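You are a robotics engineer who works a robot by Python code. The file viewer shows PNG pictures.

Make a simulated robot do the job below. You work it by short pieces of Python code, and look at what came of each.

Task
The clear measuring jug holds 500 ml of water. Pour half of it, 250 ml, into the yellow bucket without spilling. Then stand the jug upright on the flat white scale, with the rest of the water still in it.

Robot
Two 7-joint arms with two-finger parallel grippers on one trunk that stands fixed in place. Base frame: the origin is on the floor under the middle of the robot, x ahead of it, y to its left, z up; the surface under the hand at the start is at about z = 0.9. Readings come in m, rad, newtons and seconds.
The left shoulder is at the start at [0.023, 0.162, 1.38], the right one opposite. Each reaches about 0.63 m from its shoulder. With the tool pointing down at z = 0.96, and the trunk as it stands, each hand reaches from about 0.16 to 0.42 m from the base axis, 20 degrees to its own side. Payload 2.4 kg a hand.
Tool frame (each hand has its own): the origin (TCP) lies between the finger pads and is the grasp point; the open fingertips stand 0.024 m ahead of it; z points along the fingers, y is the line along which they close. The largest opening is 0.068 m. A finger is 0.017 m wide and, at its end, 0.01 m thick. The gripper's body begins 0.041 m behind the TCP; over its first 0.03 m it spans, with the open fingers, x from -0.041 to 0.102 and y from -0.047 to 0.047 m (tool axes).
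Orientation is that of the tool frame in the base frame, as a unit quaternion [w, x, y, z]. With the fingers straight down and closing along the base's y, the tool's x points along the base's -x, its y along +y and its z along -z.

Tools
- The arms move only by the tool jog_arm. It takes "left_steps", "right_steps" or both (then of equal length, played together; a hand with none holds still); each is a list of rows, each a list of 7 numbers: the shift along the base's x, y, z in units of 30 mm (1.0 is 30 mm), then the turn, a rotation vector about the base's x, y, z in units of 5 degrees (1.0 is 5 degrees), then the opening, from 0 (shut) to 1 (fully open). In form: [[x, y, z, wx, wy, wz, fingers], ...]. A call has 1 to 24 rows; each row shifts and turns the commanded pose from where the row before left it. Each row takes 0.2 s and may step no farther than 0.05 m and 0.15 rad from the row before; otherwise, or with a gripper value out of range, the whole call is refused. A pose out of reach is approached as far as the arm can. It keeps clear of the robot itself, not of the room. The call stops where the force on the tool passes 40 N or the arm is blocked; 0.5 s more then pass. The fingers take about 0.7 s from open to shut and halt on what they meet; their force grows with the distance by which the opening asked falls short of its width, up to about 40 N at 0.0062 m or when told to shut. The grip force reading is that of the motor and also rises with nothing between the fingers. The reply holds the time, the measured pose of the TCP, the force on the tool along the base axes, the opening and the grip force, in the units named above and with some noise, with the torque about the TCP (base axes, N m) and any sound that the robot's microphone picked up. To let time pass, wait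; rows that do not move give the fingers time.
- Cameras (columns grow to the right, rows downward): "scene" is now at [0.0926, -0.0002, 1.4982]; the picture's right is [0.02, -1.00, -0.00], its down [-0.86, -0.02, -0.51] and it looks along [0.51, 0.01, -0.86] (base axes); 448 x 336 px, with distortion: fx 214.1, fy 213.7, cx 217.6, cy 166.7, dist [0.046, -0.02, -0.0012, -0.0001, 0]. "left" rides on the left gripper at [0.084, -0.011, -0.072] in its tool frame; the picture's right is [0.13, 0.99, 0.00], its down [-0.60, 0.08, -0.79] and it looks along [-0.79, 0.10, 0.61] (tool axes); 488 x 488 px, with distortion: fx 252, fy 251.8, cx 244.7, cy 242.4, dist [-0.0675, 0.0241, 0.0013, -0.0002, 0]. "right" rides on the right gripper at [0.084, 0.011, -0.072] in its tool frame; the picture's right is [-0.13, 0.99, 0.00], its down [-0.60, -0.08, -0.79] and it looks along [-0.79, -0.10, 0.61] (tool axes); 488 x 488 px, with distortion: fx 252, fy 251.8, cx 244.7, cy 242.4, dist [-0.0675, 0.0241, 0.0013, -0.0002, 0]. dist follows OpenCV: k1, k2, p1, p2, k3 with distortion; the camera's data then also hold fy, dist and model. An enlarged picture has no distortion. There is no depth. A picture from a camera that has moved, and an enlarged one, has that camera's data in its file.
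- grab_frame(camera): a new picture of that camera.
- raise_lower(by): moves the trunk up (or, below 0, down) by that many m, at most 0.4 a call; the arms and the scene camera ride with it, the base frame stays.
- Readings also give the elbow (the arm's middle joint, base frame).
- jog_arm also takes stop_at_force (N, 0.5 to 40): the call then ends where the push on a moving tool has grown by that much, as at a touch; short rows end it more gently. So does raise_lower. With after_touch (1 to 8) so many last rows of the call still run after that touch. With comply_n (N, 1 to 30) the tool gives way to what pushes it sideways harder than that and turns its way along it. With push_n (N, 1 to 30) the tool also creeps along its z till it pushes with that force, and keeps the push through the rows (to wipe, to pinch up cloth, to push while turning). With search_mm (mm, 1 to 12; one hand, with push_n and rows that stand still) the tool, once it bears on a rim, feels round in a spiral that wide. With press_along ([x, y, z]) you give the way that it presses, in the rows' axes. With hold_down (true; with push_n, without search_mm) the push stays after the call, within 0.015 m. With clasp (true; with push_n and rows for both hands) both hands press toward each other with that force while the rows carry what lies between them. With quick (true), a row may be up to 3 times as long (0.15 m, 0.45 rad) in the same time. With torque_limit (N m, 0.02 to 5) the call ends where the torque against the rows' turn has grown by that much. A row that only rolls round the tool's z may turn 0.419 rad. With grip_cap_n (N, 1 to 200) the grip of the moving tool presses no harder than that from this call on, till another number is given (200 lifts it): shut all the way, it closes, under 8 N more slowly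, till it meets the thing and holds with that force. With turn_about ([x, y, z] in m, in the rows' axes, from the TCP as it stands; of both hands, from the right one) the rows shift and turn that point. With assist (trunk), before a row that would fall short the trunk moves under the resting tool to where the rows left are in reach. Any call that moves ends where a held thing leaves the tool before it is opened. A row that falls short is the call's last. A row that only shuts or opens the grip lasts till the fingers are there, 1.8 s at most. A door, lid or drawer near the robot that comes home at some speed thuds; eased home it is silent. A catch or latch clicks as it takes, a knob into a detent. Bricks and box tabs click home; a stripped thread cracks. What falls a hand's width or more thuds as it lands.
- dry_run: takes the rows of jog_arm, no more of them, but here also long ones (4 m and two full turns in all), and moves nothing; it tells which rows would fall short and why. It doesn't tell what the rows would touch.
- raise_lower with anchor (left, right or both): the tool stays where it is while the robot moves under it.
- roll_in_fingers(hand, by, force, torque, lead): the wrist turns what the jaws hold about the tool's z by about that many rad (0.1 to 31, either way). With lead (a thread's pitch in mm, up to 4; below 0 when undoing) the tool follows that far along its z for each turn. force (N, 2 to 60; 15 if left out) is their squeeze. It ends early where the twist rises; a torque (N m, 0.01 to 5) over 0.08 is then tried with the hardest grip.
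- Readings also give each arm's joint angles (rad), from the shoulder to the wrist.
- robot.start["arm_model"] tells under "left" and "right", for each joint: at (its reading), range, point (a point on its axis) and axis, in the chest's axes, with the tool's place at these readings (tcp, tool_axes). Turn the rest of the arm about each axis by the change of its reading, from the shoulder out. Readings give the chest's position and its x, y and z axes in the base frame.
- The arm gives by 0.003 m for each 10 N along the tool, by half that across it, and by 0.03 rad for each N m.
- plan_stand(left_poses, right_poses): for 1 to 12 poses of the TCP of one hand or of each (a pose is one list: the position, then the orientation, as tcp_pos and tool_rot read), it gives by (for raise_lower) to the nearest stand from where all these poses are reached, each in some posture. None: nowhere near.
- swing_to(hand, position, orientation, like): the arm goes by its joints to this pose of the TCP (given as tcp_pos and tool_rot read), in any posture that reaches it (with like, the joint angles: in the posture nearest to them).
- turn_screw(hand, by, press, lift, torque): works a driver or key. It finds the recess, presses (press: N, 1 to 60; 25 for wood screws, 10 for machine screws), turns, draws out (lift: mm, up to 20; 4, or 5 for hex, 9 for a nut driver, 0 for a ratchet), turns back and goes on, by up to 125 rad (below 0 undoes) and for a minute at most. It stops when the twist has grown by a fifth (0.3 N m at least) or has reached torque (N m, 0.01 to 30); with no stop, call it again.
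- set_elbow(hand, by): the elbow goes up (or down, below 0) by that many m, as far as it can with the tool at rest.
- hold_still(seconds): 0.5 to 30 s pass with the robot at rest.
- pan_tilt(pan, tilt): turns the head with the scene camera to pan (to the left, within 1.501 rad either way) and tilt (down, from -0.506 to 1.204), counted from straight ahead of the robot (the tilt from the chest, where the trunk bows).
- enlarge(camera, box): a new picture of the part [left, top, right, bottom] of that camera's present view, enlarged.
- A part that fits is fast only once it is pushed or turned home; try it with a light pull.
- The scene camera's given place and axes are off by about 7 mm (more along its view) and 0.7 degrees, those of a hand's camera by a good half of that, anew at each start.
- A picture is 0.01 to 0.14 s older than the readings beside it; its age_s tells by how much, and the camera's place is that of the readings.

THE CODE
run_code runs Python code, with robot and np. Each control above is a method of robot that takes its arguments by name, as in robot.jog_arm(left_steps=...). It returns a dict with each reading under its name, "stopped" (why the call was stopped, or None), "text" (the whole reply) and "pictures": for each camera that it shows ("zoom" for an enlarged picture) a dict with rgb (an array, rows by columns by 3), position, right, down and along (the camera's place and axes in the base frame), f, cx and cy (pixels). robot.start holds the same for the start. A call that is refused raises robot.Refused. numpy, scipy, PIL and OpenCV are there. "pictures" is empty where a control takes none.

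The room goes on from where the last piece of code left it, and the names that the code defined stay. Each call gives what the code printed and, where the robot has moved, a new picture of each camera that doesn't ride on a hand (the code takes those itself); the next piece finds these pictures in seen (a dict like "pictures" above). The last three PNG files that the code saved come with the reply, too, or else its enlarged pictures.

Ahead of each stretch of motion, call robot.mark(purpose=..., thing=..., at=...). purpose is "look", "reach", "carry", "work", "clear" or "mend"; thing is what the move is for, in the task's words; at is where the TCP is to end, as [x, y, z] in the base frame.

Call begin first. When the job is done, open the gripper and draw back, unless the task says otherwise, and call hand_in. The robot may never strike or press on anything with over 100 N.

Request:
begin()

```text
The code runs in /workdir/runs/start0.
clock: 0.0
left_tcp_pos: [0.3195, 0.0743, 1.4763]
left_tool_rot: [-0.001, 0.0, 1.0, 0.0]
left_ft_force: [0.1, 0.9, 0.1]
left_torque: [0.01, 0.02, 0.01]
left_gripper_width: 0.0679
left_grasp_force: 0.1
left_joint angles: [2.321, 0.393, -1.571, 1.279, 2.182, -2.009, 1.026]
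left_elbow: [0.1916, 0.229, 1.5384]
right_tcp_pos: [0.3809, -0.247, 1.4023]
right_tool_rot: [0.001, 0.001, 1.0, -0.001]
right_ft_force: [-0.1, -0.4, -0.3]
right_torque: [-0.02, 0.0, -0.01]
right_gripper_width: 0.068
right_grasp_force: 0.1
right_joint angles: [2.096, 0.784, -1.592, 1.206, -1.34, 2.014, -2.67]
right_elbow: [0.1828, -0.3112, 1.473]
trunk travel left (down, up): [-0.593, 0.257]
chest position: [0.01, -0.0013, 1.3803]
chest axes: [[0.9999, -0.0004, -0.0164], [0.0004, 1.0, 0.001], [0.0164, -0.001, 0.9999]]
head pan, tilt: [0.019, 1.031]
at 0 s; pictures: scene
```

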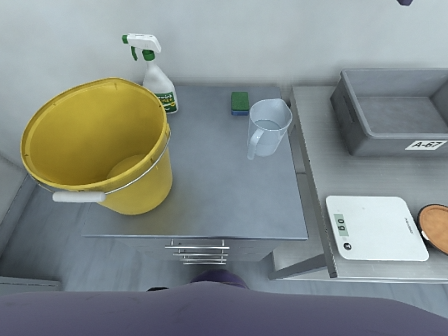

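```python
from PIL import Image
import json
print(robot.start.keys())
print(robot.start['text'])
print(robot.start['arm_model'])
p=robot.start['pictures']['scene']
print({k:v for k,v in p.items() if k!='rgb'})
def save(p,name,scale=1):
    im=Image.fromarray(np.asarray(p['rgb']).astype(np.uint8))
    if scale!=1: im=im.resize((im.width*scale,im.height*scale),Image.LANCZOS)
    im.save(name)
save(p,'s.png',3)
z=robot.enlarge(camera='scene',box=[230,90,310,170]); zj=z['pictures']['zoom']; save(zj,'zj.png')
print({k:v for k,v in zj.items() if k!='rgb'}, zj['rgb'].shape)
z=robot.enlarge(camera='scene',box=[315,175,445,275]); zs=z['pictures']['zoom']; save(zs,'zs.png')
```

```text
dict_keys(['stopped', 'text', 'clock', 'left_tcp_pos', 'left_tool_rot', 'left_ft_force', 'left_torque', 'left_gripper_width', 'left_grasp_force', 'left_joint angles', 'left_elbow', 'right_tcp_pos', 'right_tool_rot', 'right_ft_force', 'right_torque', 'right_gripper_width', 'right_grasp_force', 'right_joint angles', 'right_elbow', 'trunk travel left (down, up)', 'chest position', 'chest axes', 'head pan, tilt', 'pictures', 'arm_model'])
clock: 0.0
left_tcp_pos: [0.3195, 0.0743, 1.4763]
left_tool_rot: [-0.001, 0.0, 1.0, 0.0]
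left_ft_force: [0.1, 0.9, 0.1]
left_torque: [0.01, 0.02, 0.01]
left_gripper_width: 0.0679
left_grasp_force: 0.1
left_joint angles: [2.321, 0.393, -1.571, 1.279, 2.182, -2.009, 1.026]
left_elbow: [0.1916, 0.229, 1.5384]
right_tcp_pos: [0.3809, -0.247, 1.4023]
right_tool_rot: [0.001, 0.001, 1.0, -0.001]
right_ft_force: [-0.1, -0.4, -0.3]
right_torque: [-0.02, 0.0, -0.01]
right_gripper_width: 0.068
right_grasp_force: 0.1
right_joint angles: [2.096, 0.784, -1.592, 1.206, -1.34, 2.014, -2.67]
right_elbow: [0.1828, -0.3112, 1.473]
trunk travel left (down, up): [-0.593, 0.257]
chest position: [0.01, -0.0013, 1.3803]
chest axes: [[0.9999, -0.0004, -0.0164], [0.0004, 1.0, 0.001], [0.0164, -0.001, 0.9999]]
head pan, tilt: [0.019, 1.031]
{'left': {'at': [2.32059, 0.39252, -1.5708, 1.27863, 2.18114, -2.00852, 1.0266], 'range': [[-1.15192, 2.96706], [-0.40143, 2.56563], [-2.56563, 2.56563], [0.03491, 2.51327], [-2.86234, 2.86234], [-2.00713, 2.00713], [-3.00197, 3.00197]], 'point': [[0.0138, 0.1024, 0.0002], [0.0138, 0.1636, 0.0001], [0.0621, 0.1911, 0.0455], [0.1821, 0.231, 0.1583], [0.2295, 0.1929, 0.2028], [0.2987, 0.0767, 0.268], [0.2998, 0.0766, 0.213]], 'axis': [[0.0, -1.0, 0.001], [-0.6848, 0.0007, 0.7287], [-0.6733, -0.3831, -0.6324], [0.6848, -0.0008, -0.7287], [-0.4608, 0.7742, -0.434], [-0.8551, -0.5182, -0.0164], [-0.0199, 0.001, 0.9998]], 'slides': [False, False, False, False, False, False, False], 'tcp': [0.302, 0.0765, 0.102], 'tool_axes': [[-0.9998, -0.0006, -0.0199], [-0.0006, 1.0, -0.0011], [0.0199, -0.001, -0.9998]]}, 'right': {'at': [2.09684, 0.78418, -1.59191, 1.20567, -1.34059, 2.01376, -2.67035], 'range': [[-1.15192, 2.96706], [-0.40143, 2.56563], [-2.56563, 2.56563], [0.03491, 2.51327], [-2.86234, 2.86234], [-2.00713, 2.00713], [-3.00197, 3.00197]], 'point': [[0.0138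, -0.0998, 0.0004], [0.0138, -0.1609, 0.0004], [0.0576, -0.2115, 0.0262], [0.1761, -0.3112, 0.0952], [0.2415, -0.3062, 0.1322], [0.3612, -0.2447, 0.1989], [0.3623, -0.2448, 0.1439]], 'axis': [[0.0, -1.0, 0.001], [0.506, -0.0009, -0.8625], [0.6106, -0.7059, 0.3589], [-0.4931, 0.0158, 0.8699], [0.7969, 0.4094, 0.4443], [-0.4524, 0.8918, -0.0103], [0.0201, -0.0013, -0.9998]], 'slides': [False, False, False, False, False, False, False], 'tcp': [0.3645, -0.2449, 0.0329], 'tool_axes': [[-0.9998, 0.0017, -0.0201], [0.0017, 1.0, -0.0013], [0.0201, -0.0013, -0.9998]]}}
{'position': array([ 9.2600e-02, -2.0000e-04,  1.4982e+00]), 'right': array([ 0.0183, -0.9998, -0.0011]), 'down': array([-0.8603, -0.0152, -0.5096]), 'along': array([ 0.5094,  0.0102, -0.8604]), 'f': 214.1, 'cx': 217.6, 'cy': 166.7, 'fy': 213.7, 'dist': array([ 0.046 , -0.02  , -0.0012, -0.0001,  0.    ]), 'model': 'radial', 'age_s': 0.037}
{'position': array([ 9.2600e-02, -2.0000e-04,  1.4982e+00]), 'right': array([ 0.0183, -0.9998, -0.0011]), 'down': array([-0.8603, -0.0152, -0.5096]), 'along': array([ 0.5094,  0.0102, -0.8604]), 'f': 893.9, 'cx': 6.6, 'cy': 318.7, 'age_s': 0.037} (333, 448, 3)
at 0 s; pictures: s.png, zj.png, zs.png
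```

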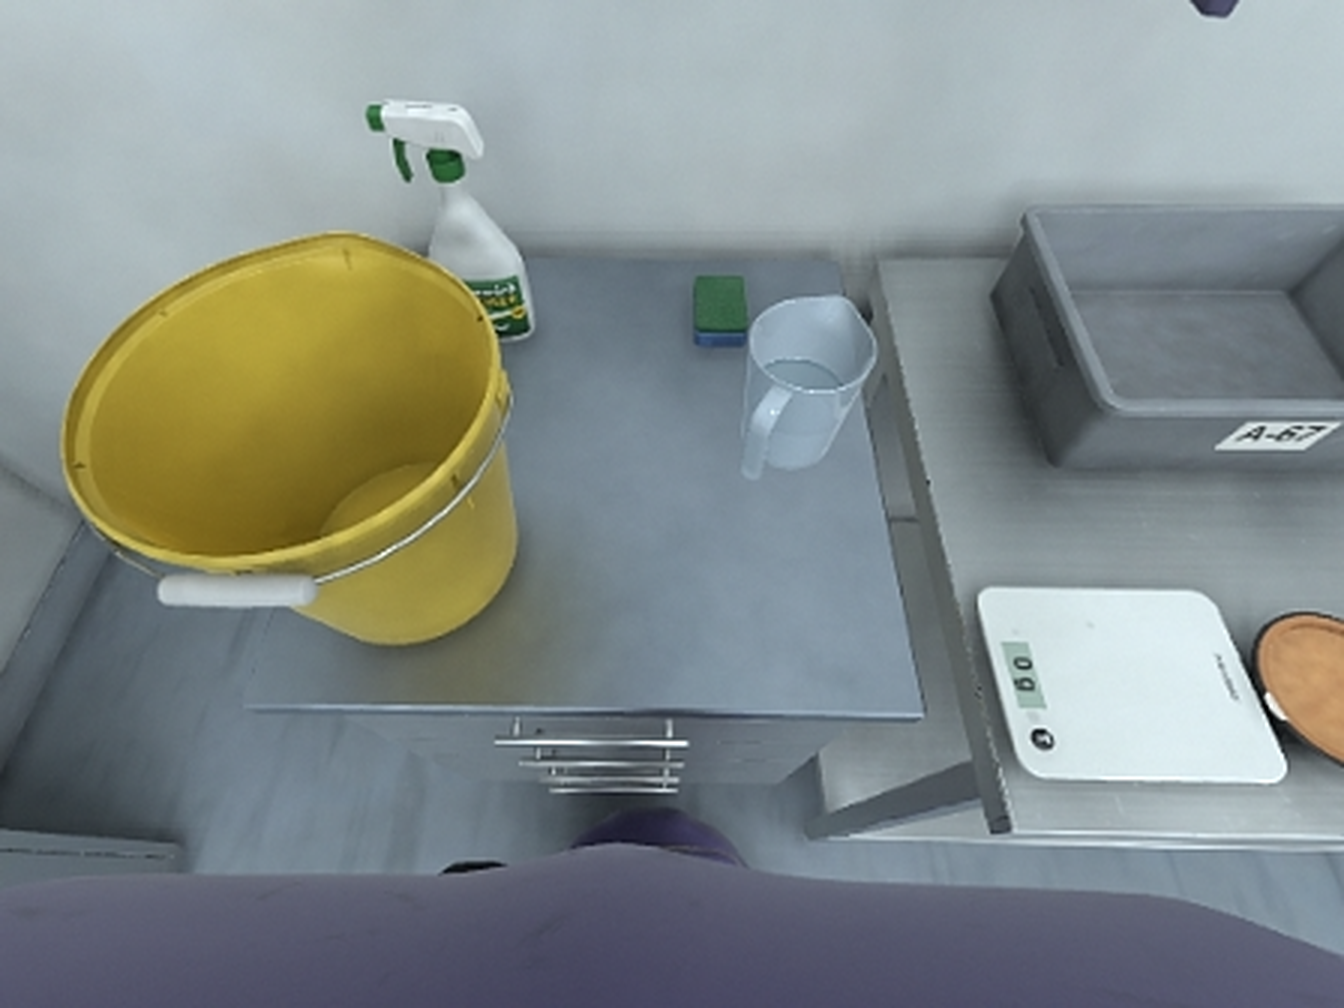

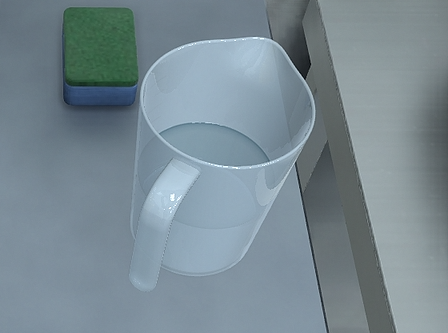

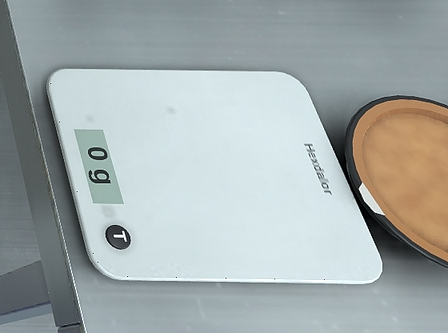

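```python
r0=robot.grab_frame(camera='right'); pr0=r0['pictures']['right']; save(pr0,'r.png',2)
l0=robot.grab_frame(camera='left'); pl0=l0['pictures']['left']; save(pl0,'l.png',2)
print(r0['text'])
print({k:v for k,v in pr0.items() if k!='rgb'})
print({k:v for k,v in pl0.items() if k!='rgb'})
```

```text
taken
{'position': array([ 0.297 , -0.2374,  1.4768]), 'right': array([0.1321, 0.9912, 0.0011]), 'down': array([ 0.6039, -0.0814,  0.793 ]), 'along': array([ 0.786 , -0.104 , -0.6093]), 'f': 252.0, 'cx': 244.7, 'cy': 242.4, 'fy': 251.8, 'dist': array([-0.0675,  0.0241,  0.0013, -0.0002,  0.    ]), 'model': 'radial', 'age_s': 0.045}
{'position': array([0.2352, 0.0634, 1.5479]), 'right': array([-0.1282,  0.9918,  0.0015]), 'down': array([0.605 , 0.077 , 0.7924]), 'along': array([ 0.7858,  0.1026, -0.6099]), 'f': 252.0, 'cx': 244.7, 'cy': 242.4, 'fy': 251.8, 'dist': array([-0.0675,  0.0241,  0.0013, -0.0002,  0.    ]), 'model': 'radial', 'age_s': 0.022}
at 0 s; pictures: r.png, l.png
```

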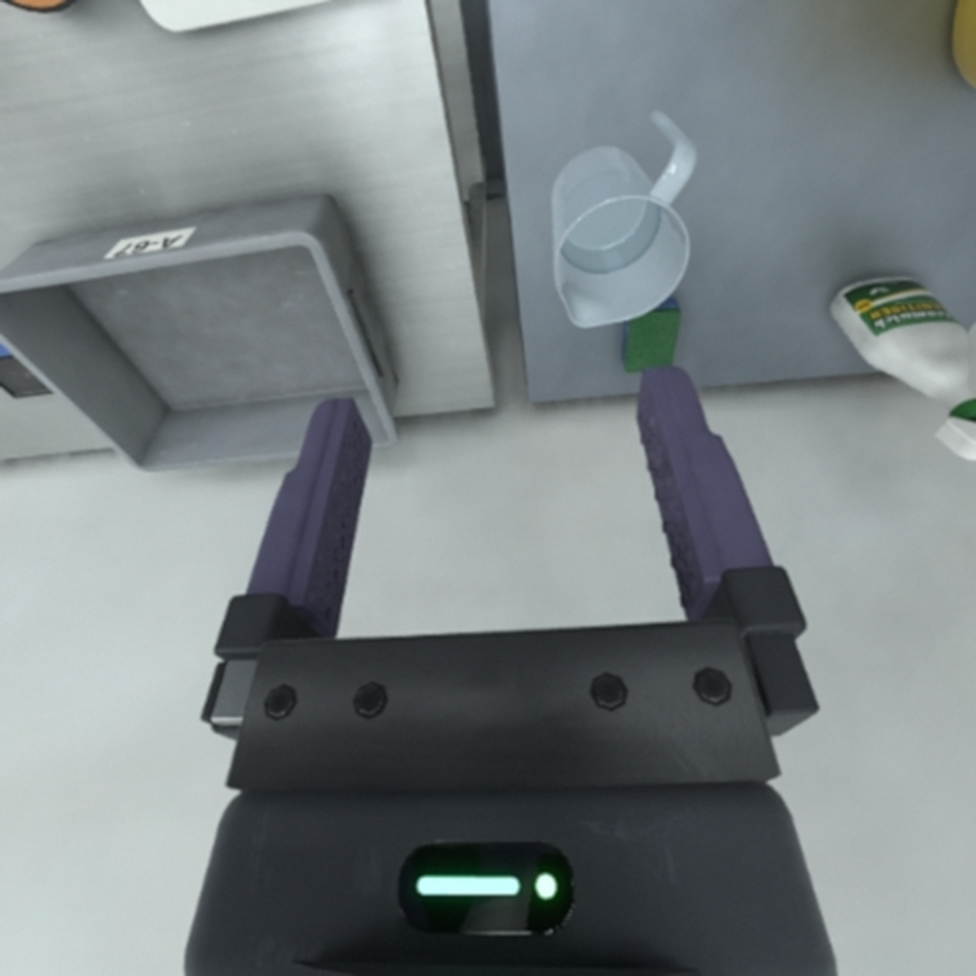

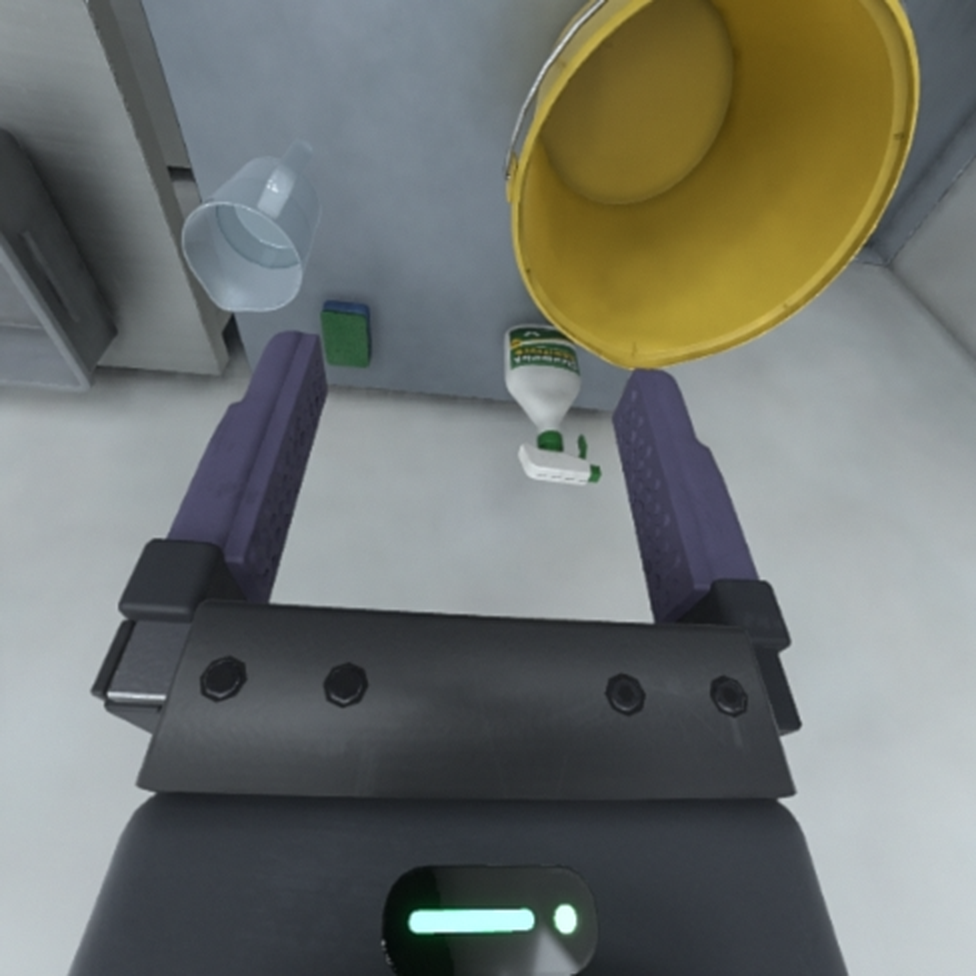

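```python
def zoom(cam,box,name=None,scale=2):
    z=robot.enlarge(camera=cam,box=box)['pictures']['zoom']
    if name: save(z,name,scale)
    return z
zS=zoom('scene',[226,93,318,162],'a.png',3)
zR=zoom('right',[255,50,372,167],'b.png',2)
zL=zoom('left',[78,63,178,163],'c.png',2)
for z in (zS,zR,zL): print({k:v for k,v in z.items() if k!='rgb'}, z['rgb'].shape)
```

```text
{'position': array([ 9.2600e-02, -2.0000e-04,  1.4982e+00]), 'right': array([ 0.0183, -0.9998, -0.0011]), 'down': array([-0.8603, -0.0152, -0.5096]), 'along': array([ 0.5094,  0.0102, -0.8604]), 'f': 1036.3, 'cx': -37.1, 'cy': 354.9, 'age_s': 0.037} (333, 448, 3)
{'position': array([ 0.297 , -0.2374,  1.4768]), 'right': array([0.1321, 0.9912, 0.0011]), 'down': array([ 0.6039, -0.0814,  0.793 ]), 'along': array([ 0.786 , -0.104 , -0.6093]), 'f': 978.4, 'cx': -34.9, 'cy': 783.1, 'age_s': 0.045} (488, 488, 3)
{'position': array([0.2352, 0.0634, 1.5479]), 'right': array([-0.1282,  0.9918,  0.0015]), 'down': array([0.605 , 0.077 , 0.7924]), 'along': array([ 0.7858,  0.1026, -0.6099]), 'f': 1138.5, 'cx': 790.9, 'cy': 851.4, 'age_s': 0.022} (488, 488, 3)
at 0 s; pictures: a.png, b.png, c.png
```

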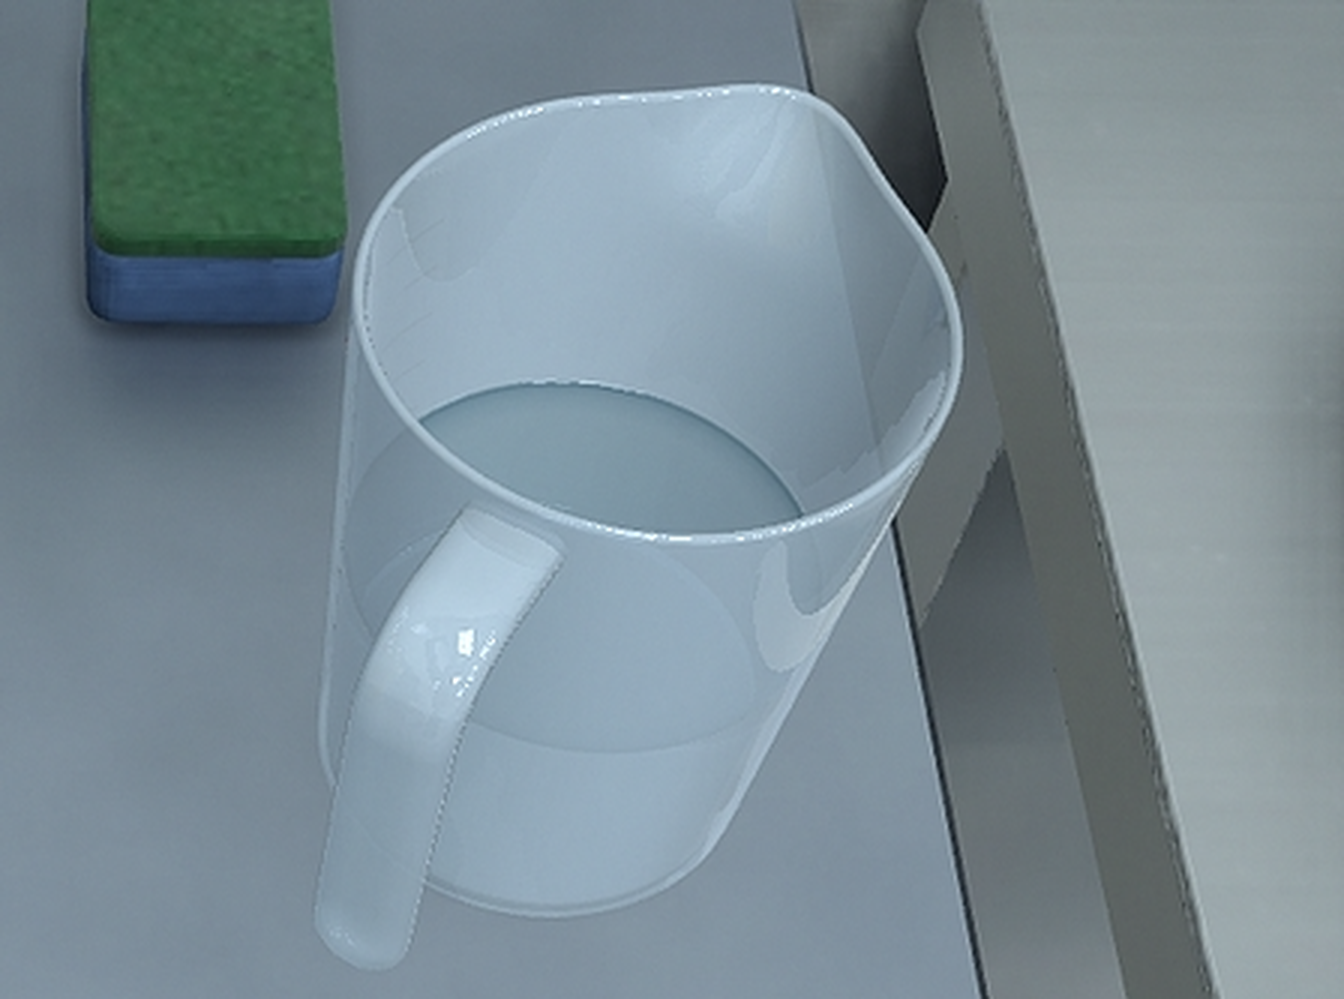

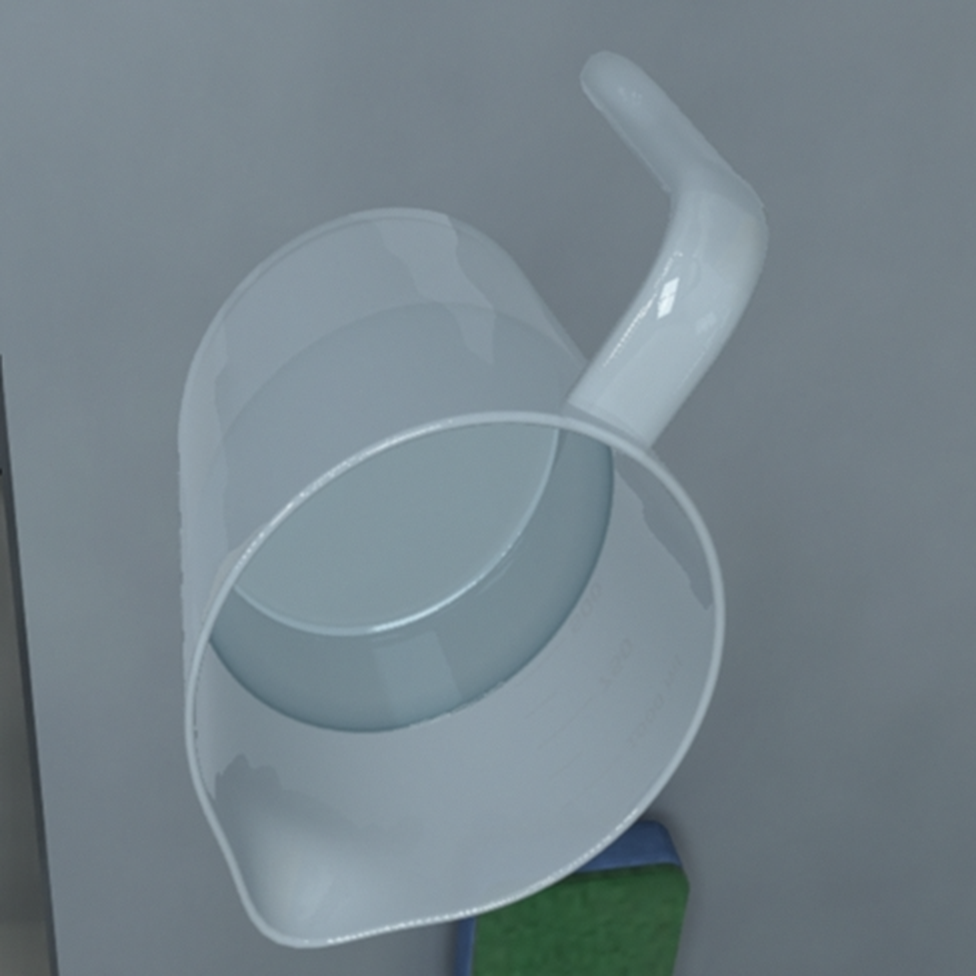

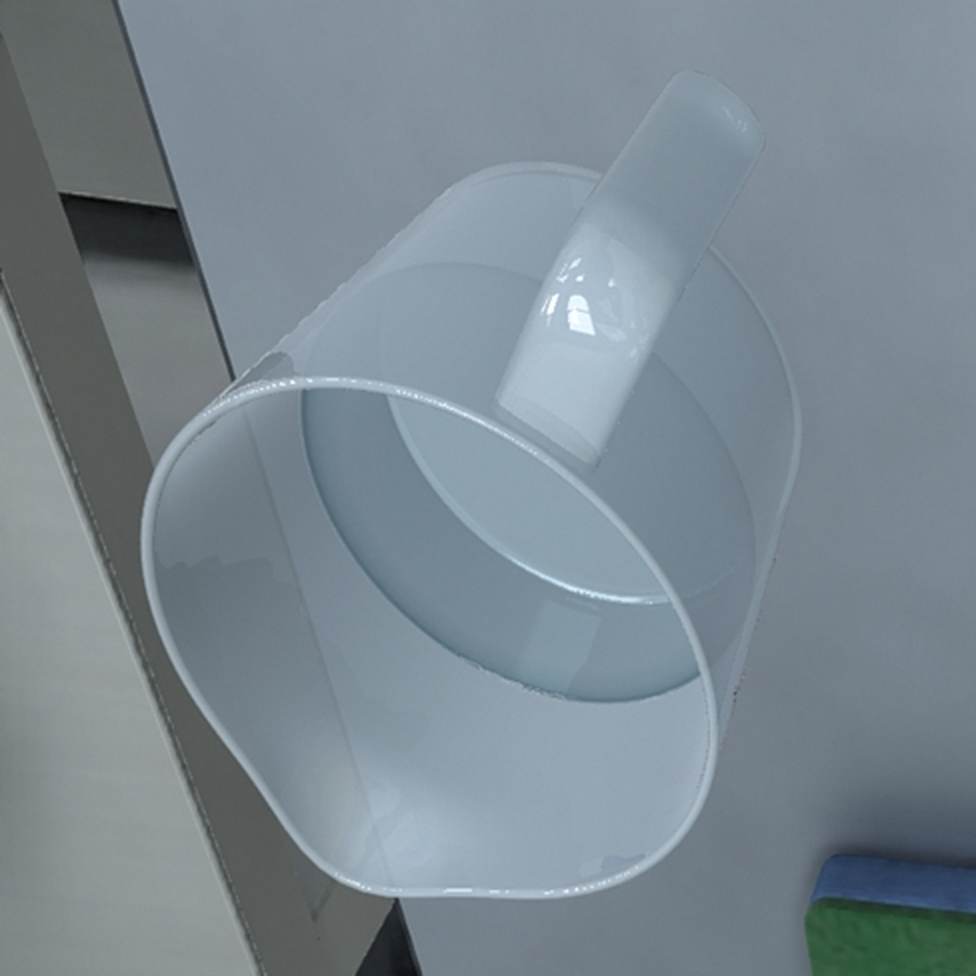

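```python
import cv2
from scipy.optimize import least_squares
from scipy.spatial.transform import Rotation as Rot
def ray(p,u,v,s=1):
    u=(u+0.5)/s-0.5; v=(v+0.5)/s-0.5
    if 'dist' in p:
        K=np.array([[p['f'],0,p['cx']],[0,p['fy'],p['cy']],[0,0,1]])
        x,y=cv2.undistortPoints(np.array([[[u,v]]],float),K,np.array(p['dist']))[0,0]
    else: x=(u-p['cx'])/p['f']; y=(v-p['cy'])/p['f']
    d=x*np.array(p['right'])+y*np.array(p['down'])+np.array(p['along'])
    return np.array(p['position']),d/np.linalg.norm(d)
def onz(p,u,v,z,s=1):
    o,d=ray(p,u,v,s); return o+d*(z-o[2])/d[2]
def tri(rays):
    A=np.zeros((3,3));b=np.zeros(3)
    for o,d in rays:
        M=np.eye(3)-np.outer(d,d);A+=M;b+=M@o
    x=np.linalg.solve(A,b)
    return x,[round(float(np.linalg.norm(np.cross(x-o,d))),4) for o,d in rays]
def proj(p,X,s=1):
    X=np.atleast_2d(X)-np.array(p['position'])
    c=np.stack([X@np.array(p['right']),X@np.array(p['down']),X@np.array(p['along'])],1)
    if 'dist' in p:
        K=np.array([[p['f'],0,p['cx']],[0,p['fy'],p['cy']],[0,0,1]])
        uv=cv2.projectPoints(c,np.zeros(3),np.zeros(3),K,np.array(p['dist']))[0][:,0]
    else: uv=c[:,:2]/c[:,2:]*p['f']+[p['cx'],p['cy']]
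    return (uv+0.5)*s-0.5
np.set_printoptions(precision=4,suppress=True)
cams={'S':(zS,3),'R':(zR,2),'L':(zL,2)}
obs={'rim':{'S':[(360,270),(385,200),(450,143),(370,350),(420,435),(500,492),(600,527),(700,539),(800,525),(880,487),(940,410),(957,340)],
'R':[(500,416),(420,432),(330,475),(260,537),(210,620),(190,720),(600,430),(660,470),(705,545),(720,620),(700,715),(650,795),(580,860)],
'L':[(320,382),(240,392),(180,440),(148,520),(160,610),(420,398),(520,443),(600,505),(670,595),(708,690),(705,780),(660,855)]},
'wat':{'S':[(425,418),(480,392),(560,382),(650,395),(730,435),(800,512),(480,728),(600,752),(700,742)],
'R':[(210,640),(270,700),(360,731),(450,712),(530,660),(590,570),(613,480),(430,302),(330,330),(250,395)],
'L':[(303,400),(320,500),(380,595),(470,663),(600,702),(695,680),(440,262),(350,288),(740,470),(755,560)]},
'bot':{'S':[(430,890),(550,916),(640,900),(700,862),(320,730)],'R':[(400,208),(320,228),(240,285),(190,370),(480,230)],'L':[(540,162),(480,172),(720,255),(780,340),(801,420)]},
'bin':{'R':[(240,592),(300,623),(370,630),(450,602),(520,530),(555,450)],'L':[(392,400),(430,480),(500,553),(590,593),(660,600)]}}
for k,o in obs.items():
    def f(x):
        return [np.linalg.norm(onz(cams[c][0],u,v,x[2],cams[c][1])[:2]-x[:2])-x[3] for c in o for u,v in o[c]]
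    s=least_squares(f,[0.5,-0.15,1.0,0.05]); print(k,s.x,np.std(s.fun))
print('handle end',tri([ray(zS,362,945,3),ray(zR,610,72,2),ray(zL,722,100,2)]))
print('handle root l',tri([ray(zS,470,507,3),ray(zR,650,447,2),ray(zL,597,463,2)]))
print('handle root r',tri([ray(zS,563,552,3),ray(zR,567,402,2),ray(zL,498,402,2)]))
print('spout',tri([ray(zS,800,93,3),ray(zR,278,938,2),ray(zL,345,882,2)]))
ps0=robot.start['pictures']['scene']
print('table far right corner',tri([ray(ps0,838,262,3),ray(pr0,530,402,2),ray(pl0,250,372,2)]))
print('side table far left corner',tri([ray(ps0,878,260,3),ray(pr0,493,407,2),ray(pl0,222,374,2)]))
```

```text
rim [ 0.533  -0.1495  1.0525  0.0588] 0.005938999440087256
wat [ 0.5328 -0.1512  0.9753  0.0522] 0.005545265949032435
bot [ 0.5344 -0.1495  0.9087  0.0492] 0.005623337245844288
bin [ 0.5332 -0.1516  0.9099  0.0604] 0.004206783770527802
handle end (array([ 0.4556, -0.1017,  0.9375]), [0.0075, 0.006, 0.0088])
handle root l (array([ 0.491 , -0.1108,  1.0403]), [0.007, 0.0064, 0.0083])
handle root r (array([ 0.4808, -0.1285,  1.0395]), [0.0077, 0.0059, 0.0084])
spout (array([ 0.5935, -0.1871,  1.0516]), [0.0094, 0.0057, 0.0085])
table far right corner (array([ 0.8036, -0.2416,  0.925 ]), [0.0122, 0.0098, 0.0115])
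side table far left corner (array([ 0.8254, -0.2992,  0.9089]), [0.0097, 0.0071, 0.009])
at 0 s; pictures: none, as the robot has not moved
```

```python
zS2=zoom('scene',[130,20,330,170],'a.png',3)
zR2=zoom('right',[225,20,485,280],'b.png',2)
zL2=zoom('left',[60,30,310,280],'c.png',2)
```

```text
at 0 s; pictures: a.png, b.png, c.png
```

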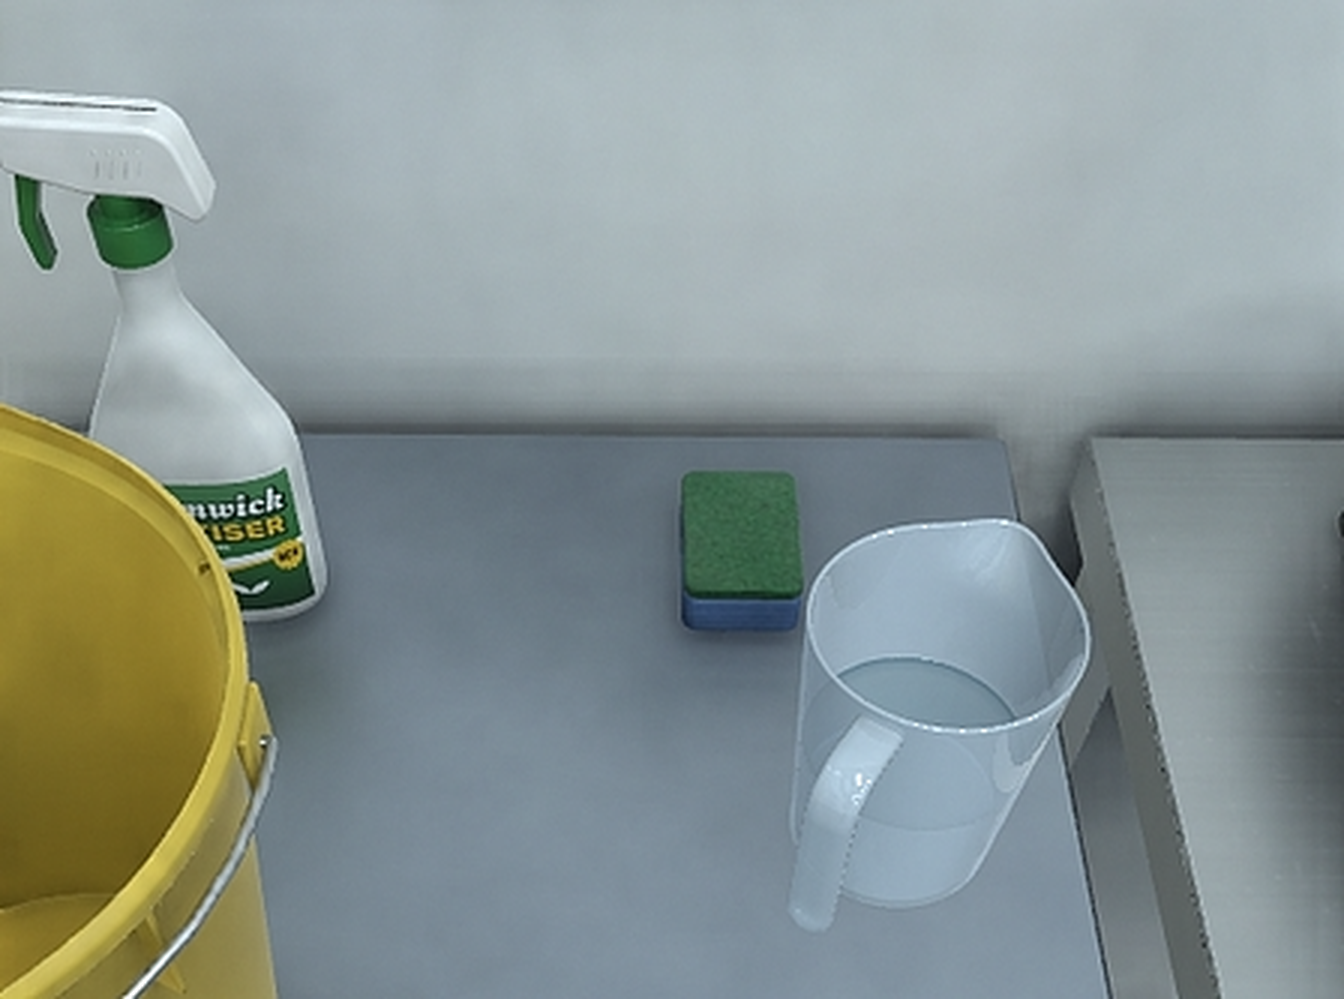

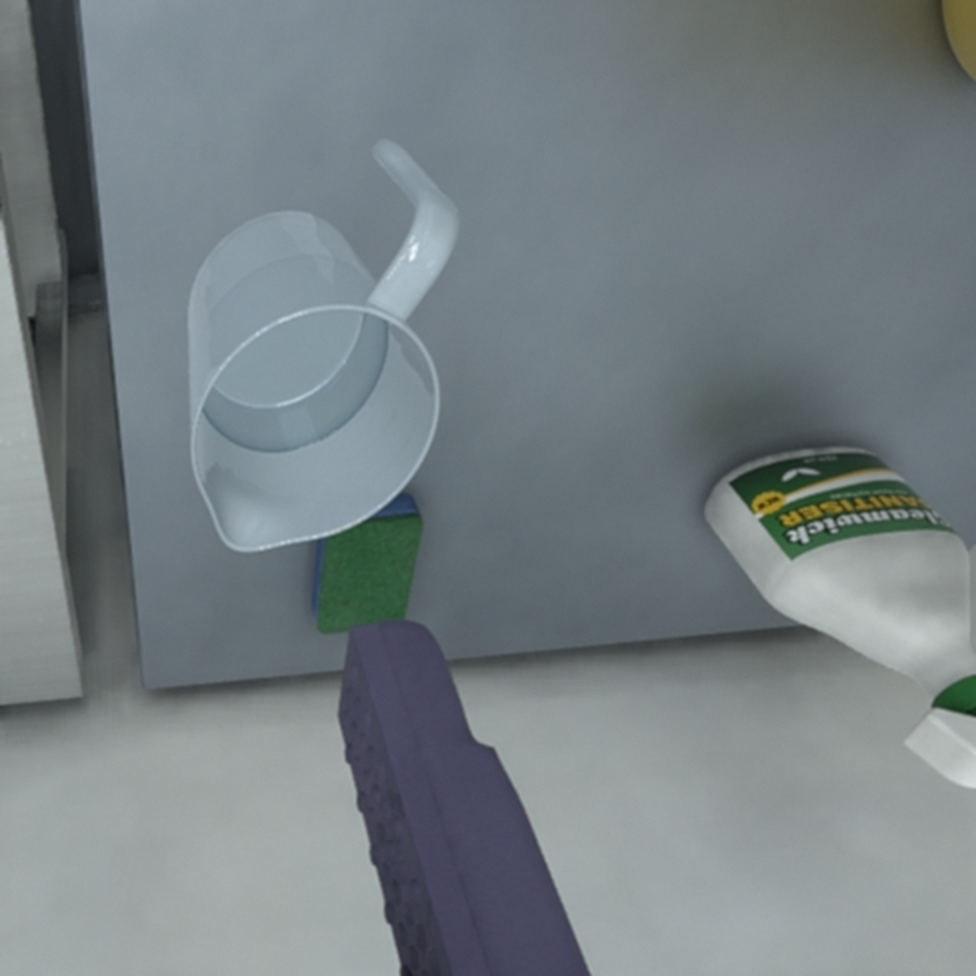

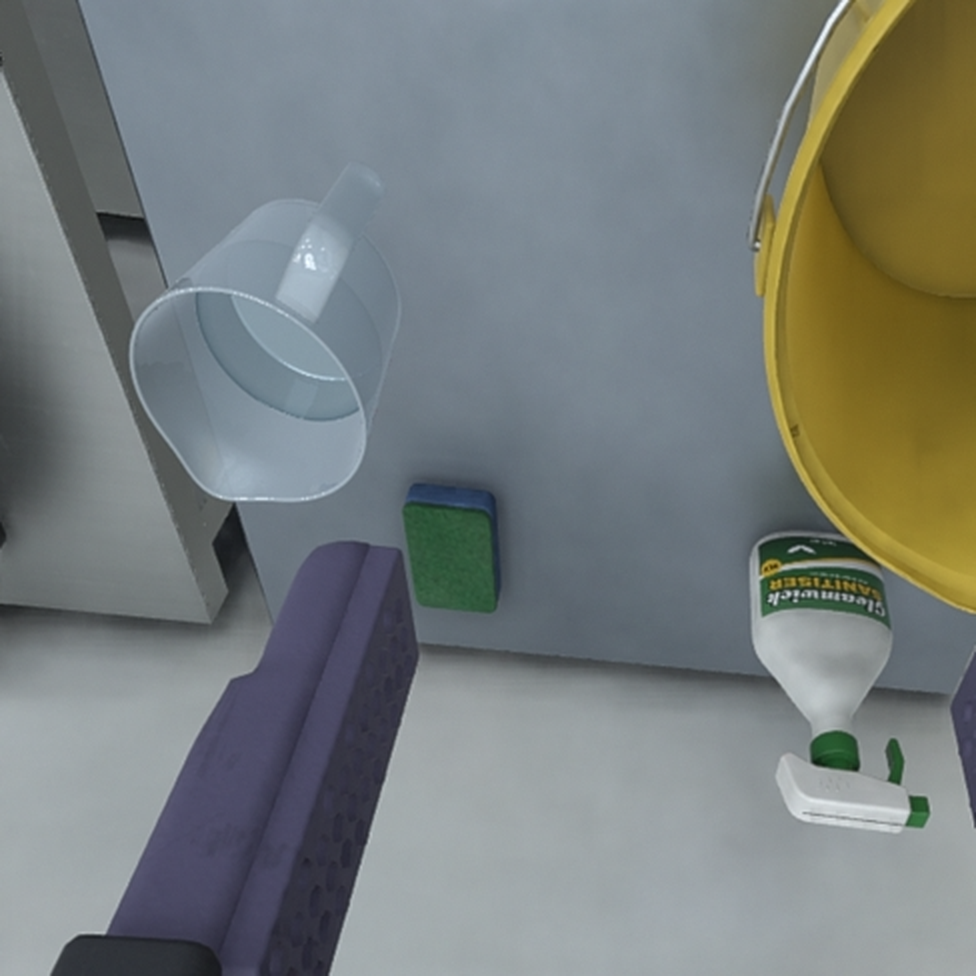

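```python
zS3=zoom('scene',[5,70,205,220],'a.png',3)
zL3=zoom('left',[245,0,470,225],'b.png',2)
zR3=zoom('right',[0,0,260,260],'c.png',2)
```

```text
at 0 s; pictures: a.png, b.png, c.png
```

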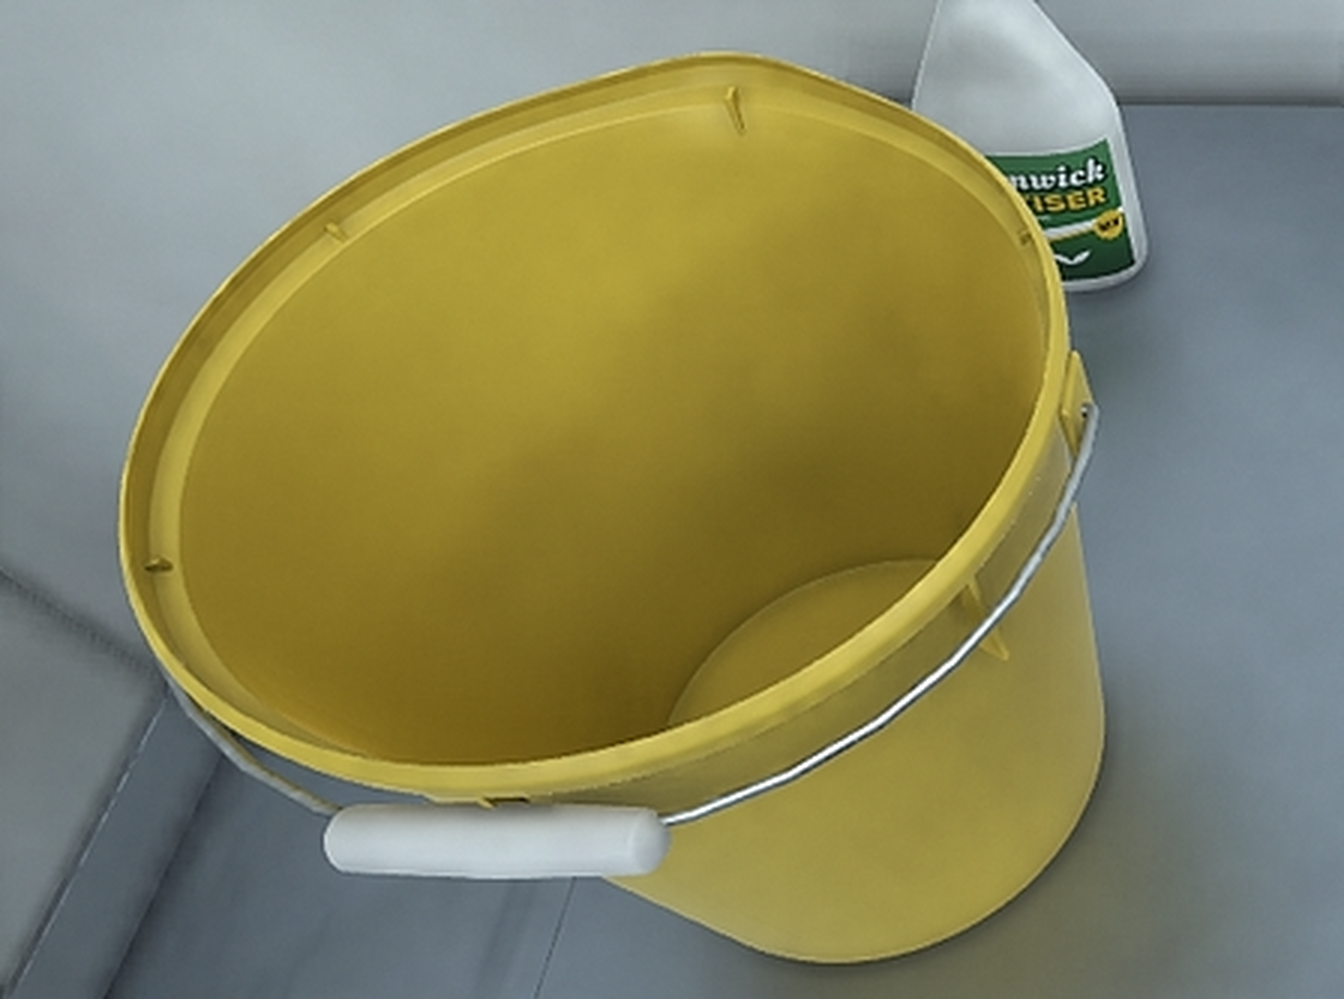

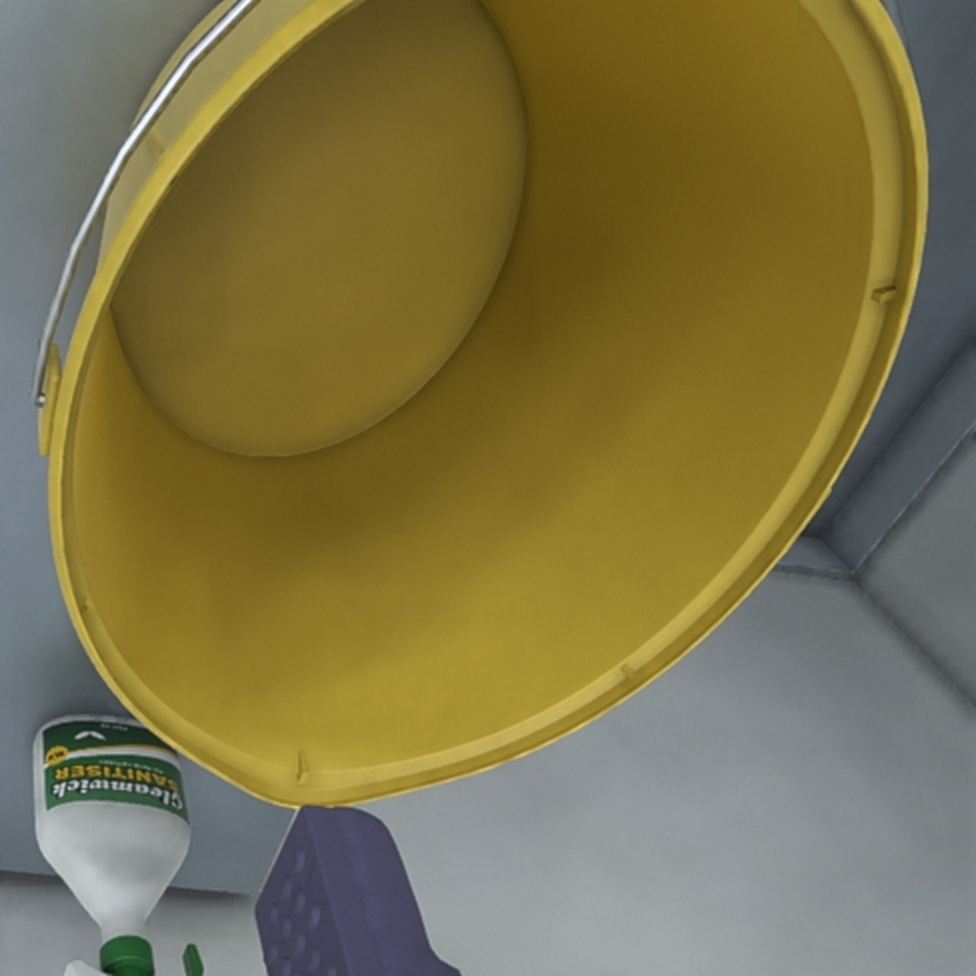

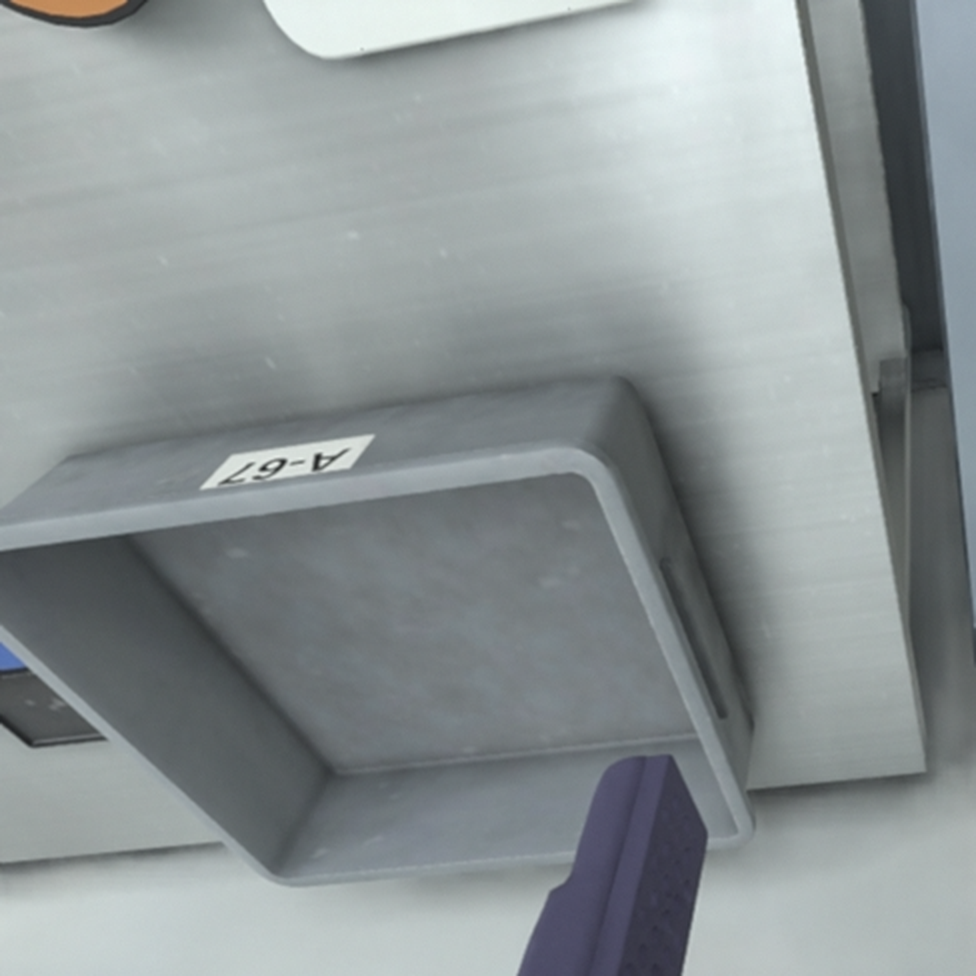

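```python
def corr(p,c):
    # c: 6-vector in camera axes
    Rm=np.stack([p['right'],p['down'],p['along']],1)
    q=dict(p); q['position']=np.array(p['position'])+Rm@c[:3]
    Rn=Rm@Rot.from_rotvec(c[3:]).as_matrix()
    q['right'],q['down'],q['along']=Rn.T
    return q
pts={'sidecorner':[('S',zS2,1092,438,3),('R',zR2,81,696,2),('L',zL2,211,623,2)],
'tabcorner':[('S',zS2,1003,440,3),('R',zR2,145,688,2)],
'sp1':[('S',zS2,795,474,3),('R',zR2,318,631,2),('L',zL2,418,604,2)],
'sp2':[('S',zS2,686,593,3),('R',zR2,421,517,2),('L',zL2,489,513,2)],
'lab':[('S',zS2,286,467,3),('R',zR2,792,560,2),('L',zL2,762,617,2)],
'new':[('S',zS2,288,555,3),('R',zR2,768,502,2),('L',zL2,771,568,2)],
'rib1':[('S',zS3,1024,238,3),('L',zL3,85,605,2)],
'rib2':[('S',zS3,733,90,3),('L',zL3,302,782,2)],
'rib3':[('S',zS3,335,231,3),('L',zL3,627,671,2)],
'rib4':[('S',zS3,158,566,3),('L',zL3,884,294,2)],
'piv':[('S',zS3,1086,410,3),('L',zL3,40,402,2)],
'a1':[('S',ps0,1215,449,3),('R',zR3,374,435,2)],
'a2':[('S',ps0,1303,449,3),('R',zR3,230,455,2)],
'scalecorner':[('S',zs,297,77,1),('R',zR3,318,55,2)],
'hend':[('S',zS,362,945,3),('R',zR,610,72,2),('L',zL,722,100,2)],
'hl':[('S',zS,470,507,3),('R',zR,650,447,2),('L',zL,597,463,2)],
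'hr':[('S',zS,563,552,3),('R',zR,567,402,2),('L',zL,498,402,2)],
'spout':[('S',zS,800,93,3),('R',zR,278,938,2),('L',zL,345,882,2)]}
circ={k:[(c,cams[c][0],u,v,cams[c][1]) for c in o for u,v in o[c]] for k,o in obs.items()}
circ['brim']=[('S',zS3,u,v,3) for u,v in [(121,520),(150,385),(250,255),(400,150),(1000,172),(1060,290),(1050,420),(990,540),(880,645),(720,730),(500,780),(300,752),(170,670)]]+[('L',zL3,u,v,2) for u,v in [(55,500),(75,620),(130,715),(70,380),(130,230),(230,100),(320,15),(560,738),(720,620),(850,450),(918,260),(918,110)]]
circ['bbot']=[('S',zS3,u,v,3) for u,v in [(1104,720),(1075,820),(1000,905),(900,955),(820,961)]]+[('L',zL3,u,v,2) for u,v in [(120,340),(170,425),(270,457),(380,418),(470,320),(526,160),(505,35)]]
idx={'S':0,'R':1,'L':2}
def bundle(pts,circ,extra=None,x0=None):
    pk=list(pts);ck=list(circ)
    P0=[tri([ray(p,u,v,s) for c,p,u,v,s in pts[k]])[0] for k in pk]
    C0={'rim':[.533,-.15,1.05,.058],'wat':[.533,-.15,.97,.052],'bot':[.533,-.15,.9,.05],'bin':[.533,-.15,.9,.05],'brim':[.38,.23,1.15,.14],'bbot':[.38,.23,.9,.1]}
    x0=np.concatenate([np.zeros(18),np.ravel(P0),np.ravel([C0[k] for k in ck])])
    def f(x):
        cc=x[:18].reshape(3,6);P=x[18:18+3*len(pk)].reshape(-1,3);C=x[18+3*len(pk):].reshape(-1,4)
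        r=list(cc[0]/np.array([.004,.004,.007,.007,.007,.007]))+list(cc[1]/np.array([.0025,.0025,.004,.004,.004,.004]))+list(cc[2]/np.array([.0025,.0025,.004,.004,.004,.004]))
        cache={}
        def cp(c,p):
            if id(p) not in cache: cache[id(p)]=corr(p,cc[idx[c]])
            return cache[id(p)]
        for k,X in zip(pk,P):
            for c,p,u,v,s in pts[k]:
                e=(proj(cp(c,p),X,s)[0]-[u,v])/s/p['f']; r+=list(e/0.002)
        for k,X in zip(ck,C):
            for c,p,u,v,s in circ[k]:
                r.append((np.linalg.norm(onz(cp(c,p),u,v,X[2],s)[:2]-X[:2])-X[3])/(0.003 if k in('brim','bbot') else 0.0008))
        Pd=dict(zip(pk,P));Cd=dict(zip(ck,C))
        for k in('wat','bot','bin'): r+=list((Cd[k][:2]-Cd['rim'][:2])/0.0003)
        r+=list((Cd['brim'][:2]-Cd['bbot'][:2])/0.002)
        r.append((Pd['tabcorner'][2]-Cd['bot'][2]+0.002)/0.002); r.append((Cd['bbot'][2]-Cd['bot'][2])/0.004)
        return np.array(r)
    s=least_squares(f,x0,loss='soft_l1',x_scale=0.01,max_nfev=30)
    x=s.x;cc=x[:18].reshape(3,6);P=x[18:18+3*len(pk)].reshape(-1,3);C=x[18+3*len(pk):].reshape(-1,4)
    print('rms',np.sqrt(np.mean(s.fun**2)));print(cc)
    for k,X in zip(pk,P):print(k,X)
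    for k,X in zip(ck,C):print(k,X)
    return cc,dict(zip(pk,P)),dict(zip(ck,C))
cc,PP,CC=bundle(pts,circ)
```

```text
rms 0.6709909479874399
[[ 0.0056 -0.004  -0.0029 -0.0039  0.0033  0.0062]
 [-0.0003 -0.0023 -0.0063  0.0033  0.0007 -0.0012]
 [ 0.0012  0.0007  0.0067 -0.003   0.003   0.0006]]
sidecorner [ 0.826  -0.3011  0.9081]
tabcorner [ 0.8235 -0.2464  0.9088]
sp1 [ 0.7536 -0.112   0.9409]
sp2 [ 0.6663 -0.0502  0.9362]
lab [0.6752 0.1531 1.0104]
new [0.6709 0.1612 0.957 ]
rib1 [0.4517 0.1271 1.1587]
rib2 [0.5223 0.2419 1.1604]
rib3 [0.4495 0.355  1.1619]
rib4 [0.3174 0.3561 1.16  ]
piv [0.3852 0.099  1.1508]
a1 [ 0.4883 -0.577   0.9469]
a2 [ 0.4884 -0.6671  0.9459]
scalecorner [ 0.339  -0.5195  0.919 ]
hend [ 0.4539 -0.1021  0.9394]
hl [ 0.4892 -0.1109  1.0429]
hr [ 0.4791 -0.1287  1.0417]
spout [ 0.5932 -0.1878  1.0514]
rim [ 0.5324 -0.1504  1.0525  0.0582]
wat [ 0.5324 -0.1505  0.9758  0.0518]
bot [ 0.5324 -0.1505  0.9105  0.0494]
bin [ 0.5324 -0.1504  0.9332  0.0466]
brim [0.3851 0.2415 1.1679 0.1374]
bbot [0.3846 0.2411 0.9095 0.1014]
at 0 s; pictures: none, as the robot has not moved
```

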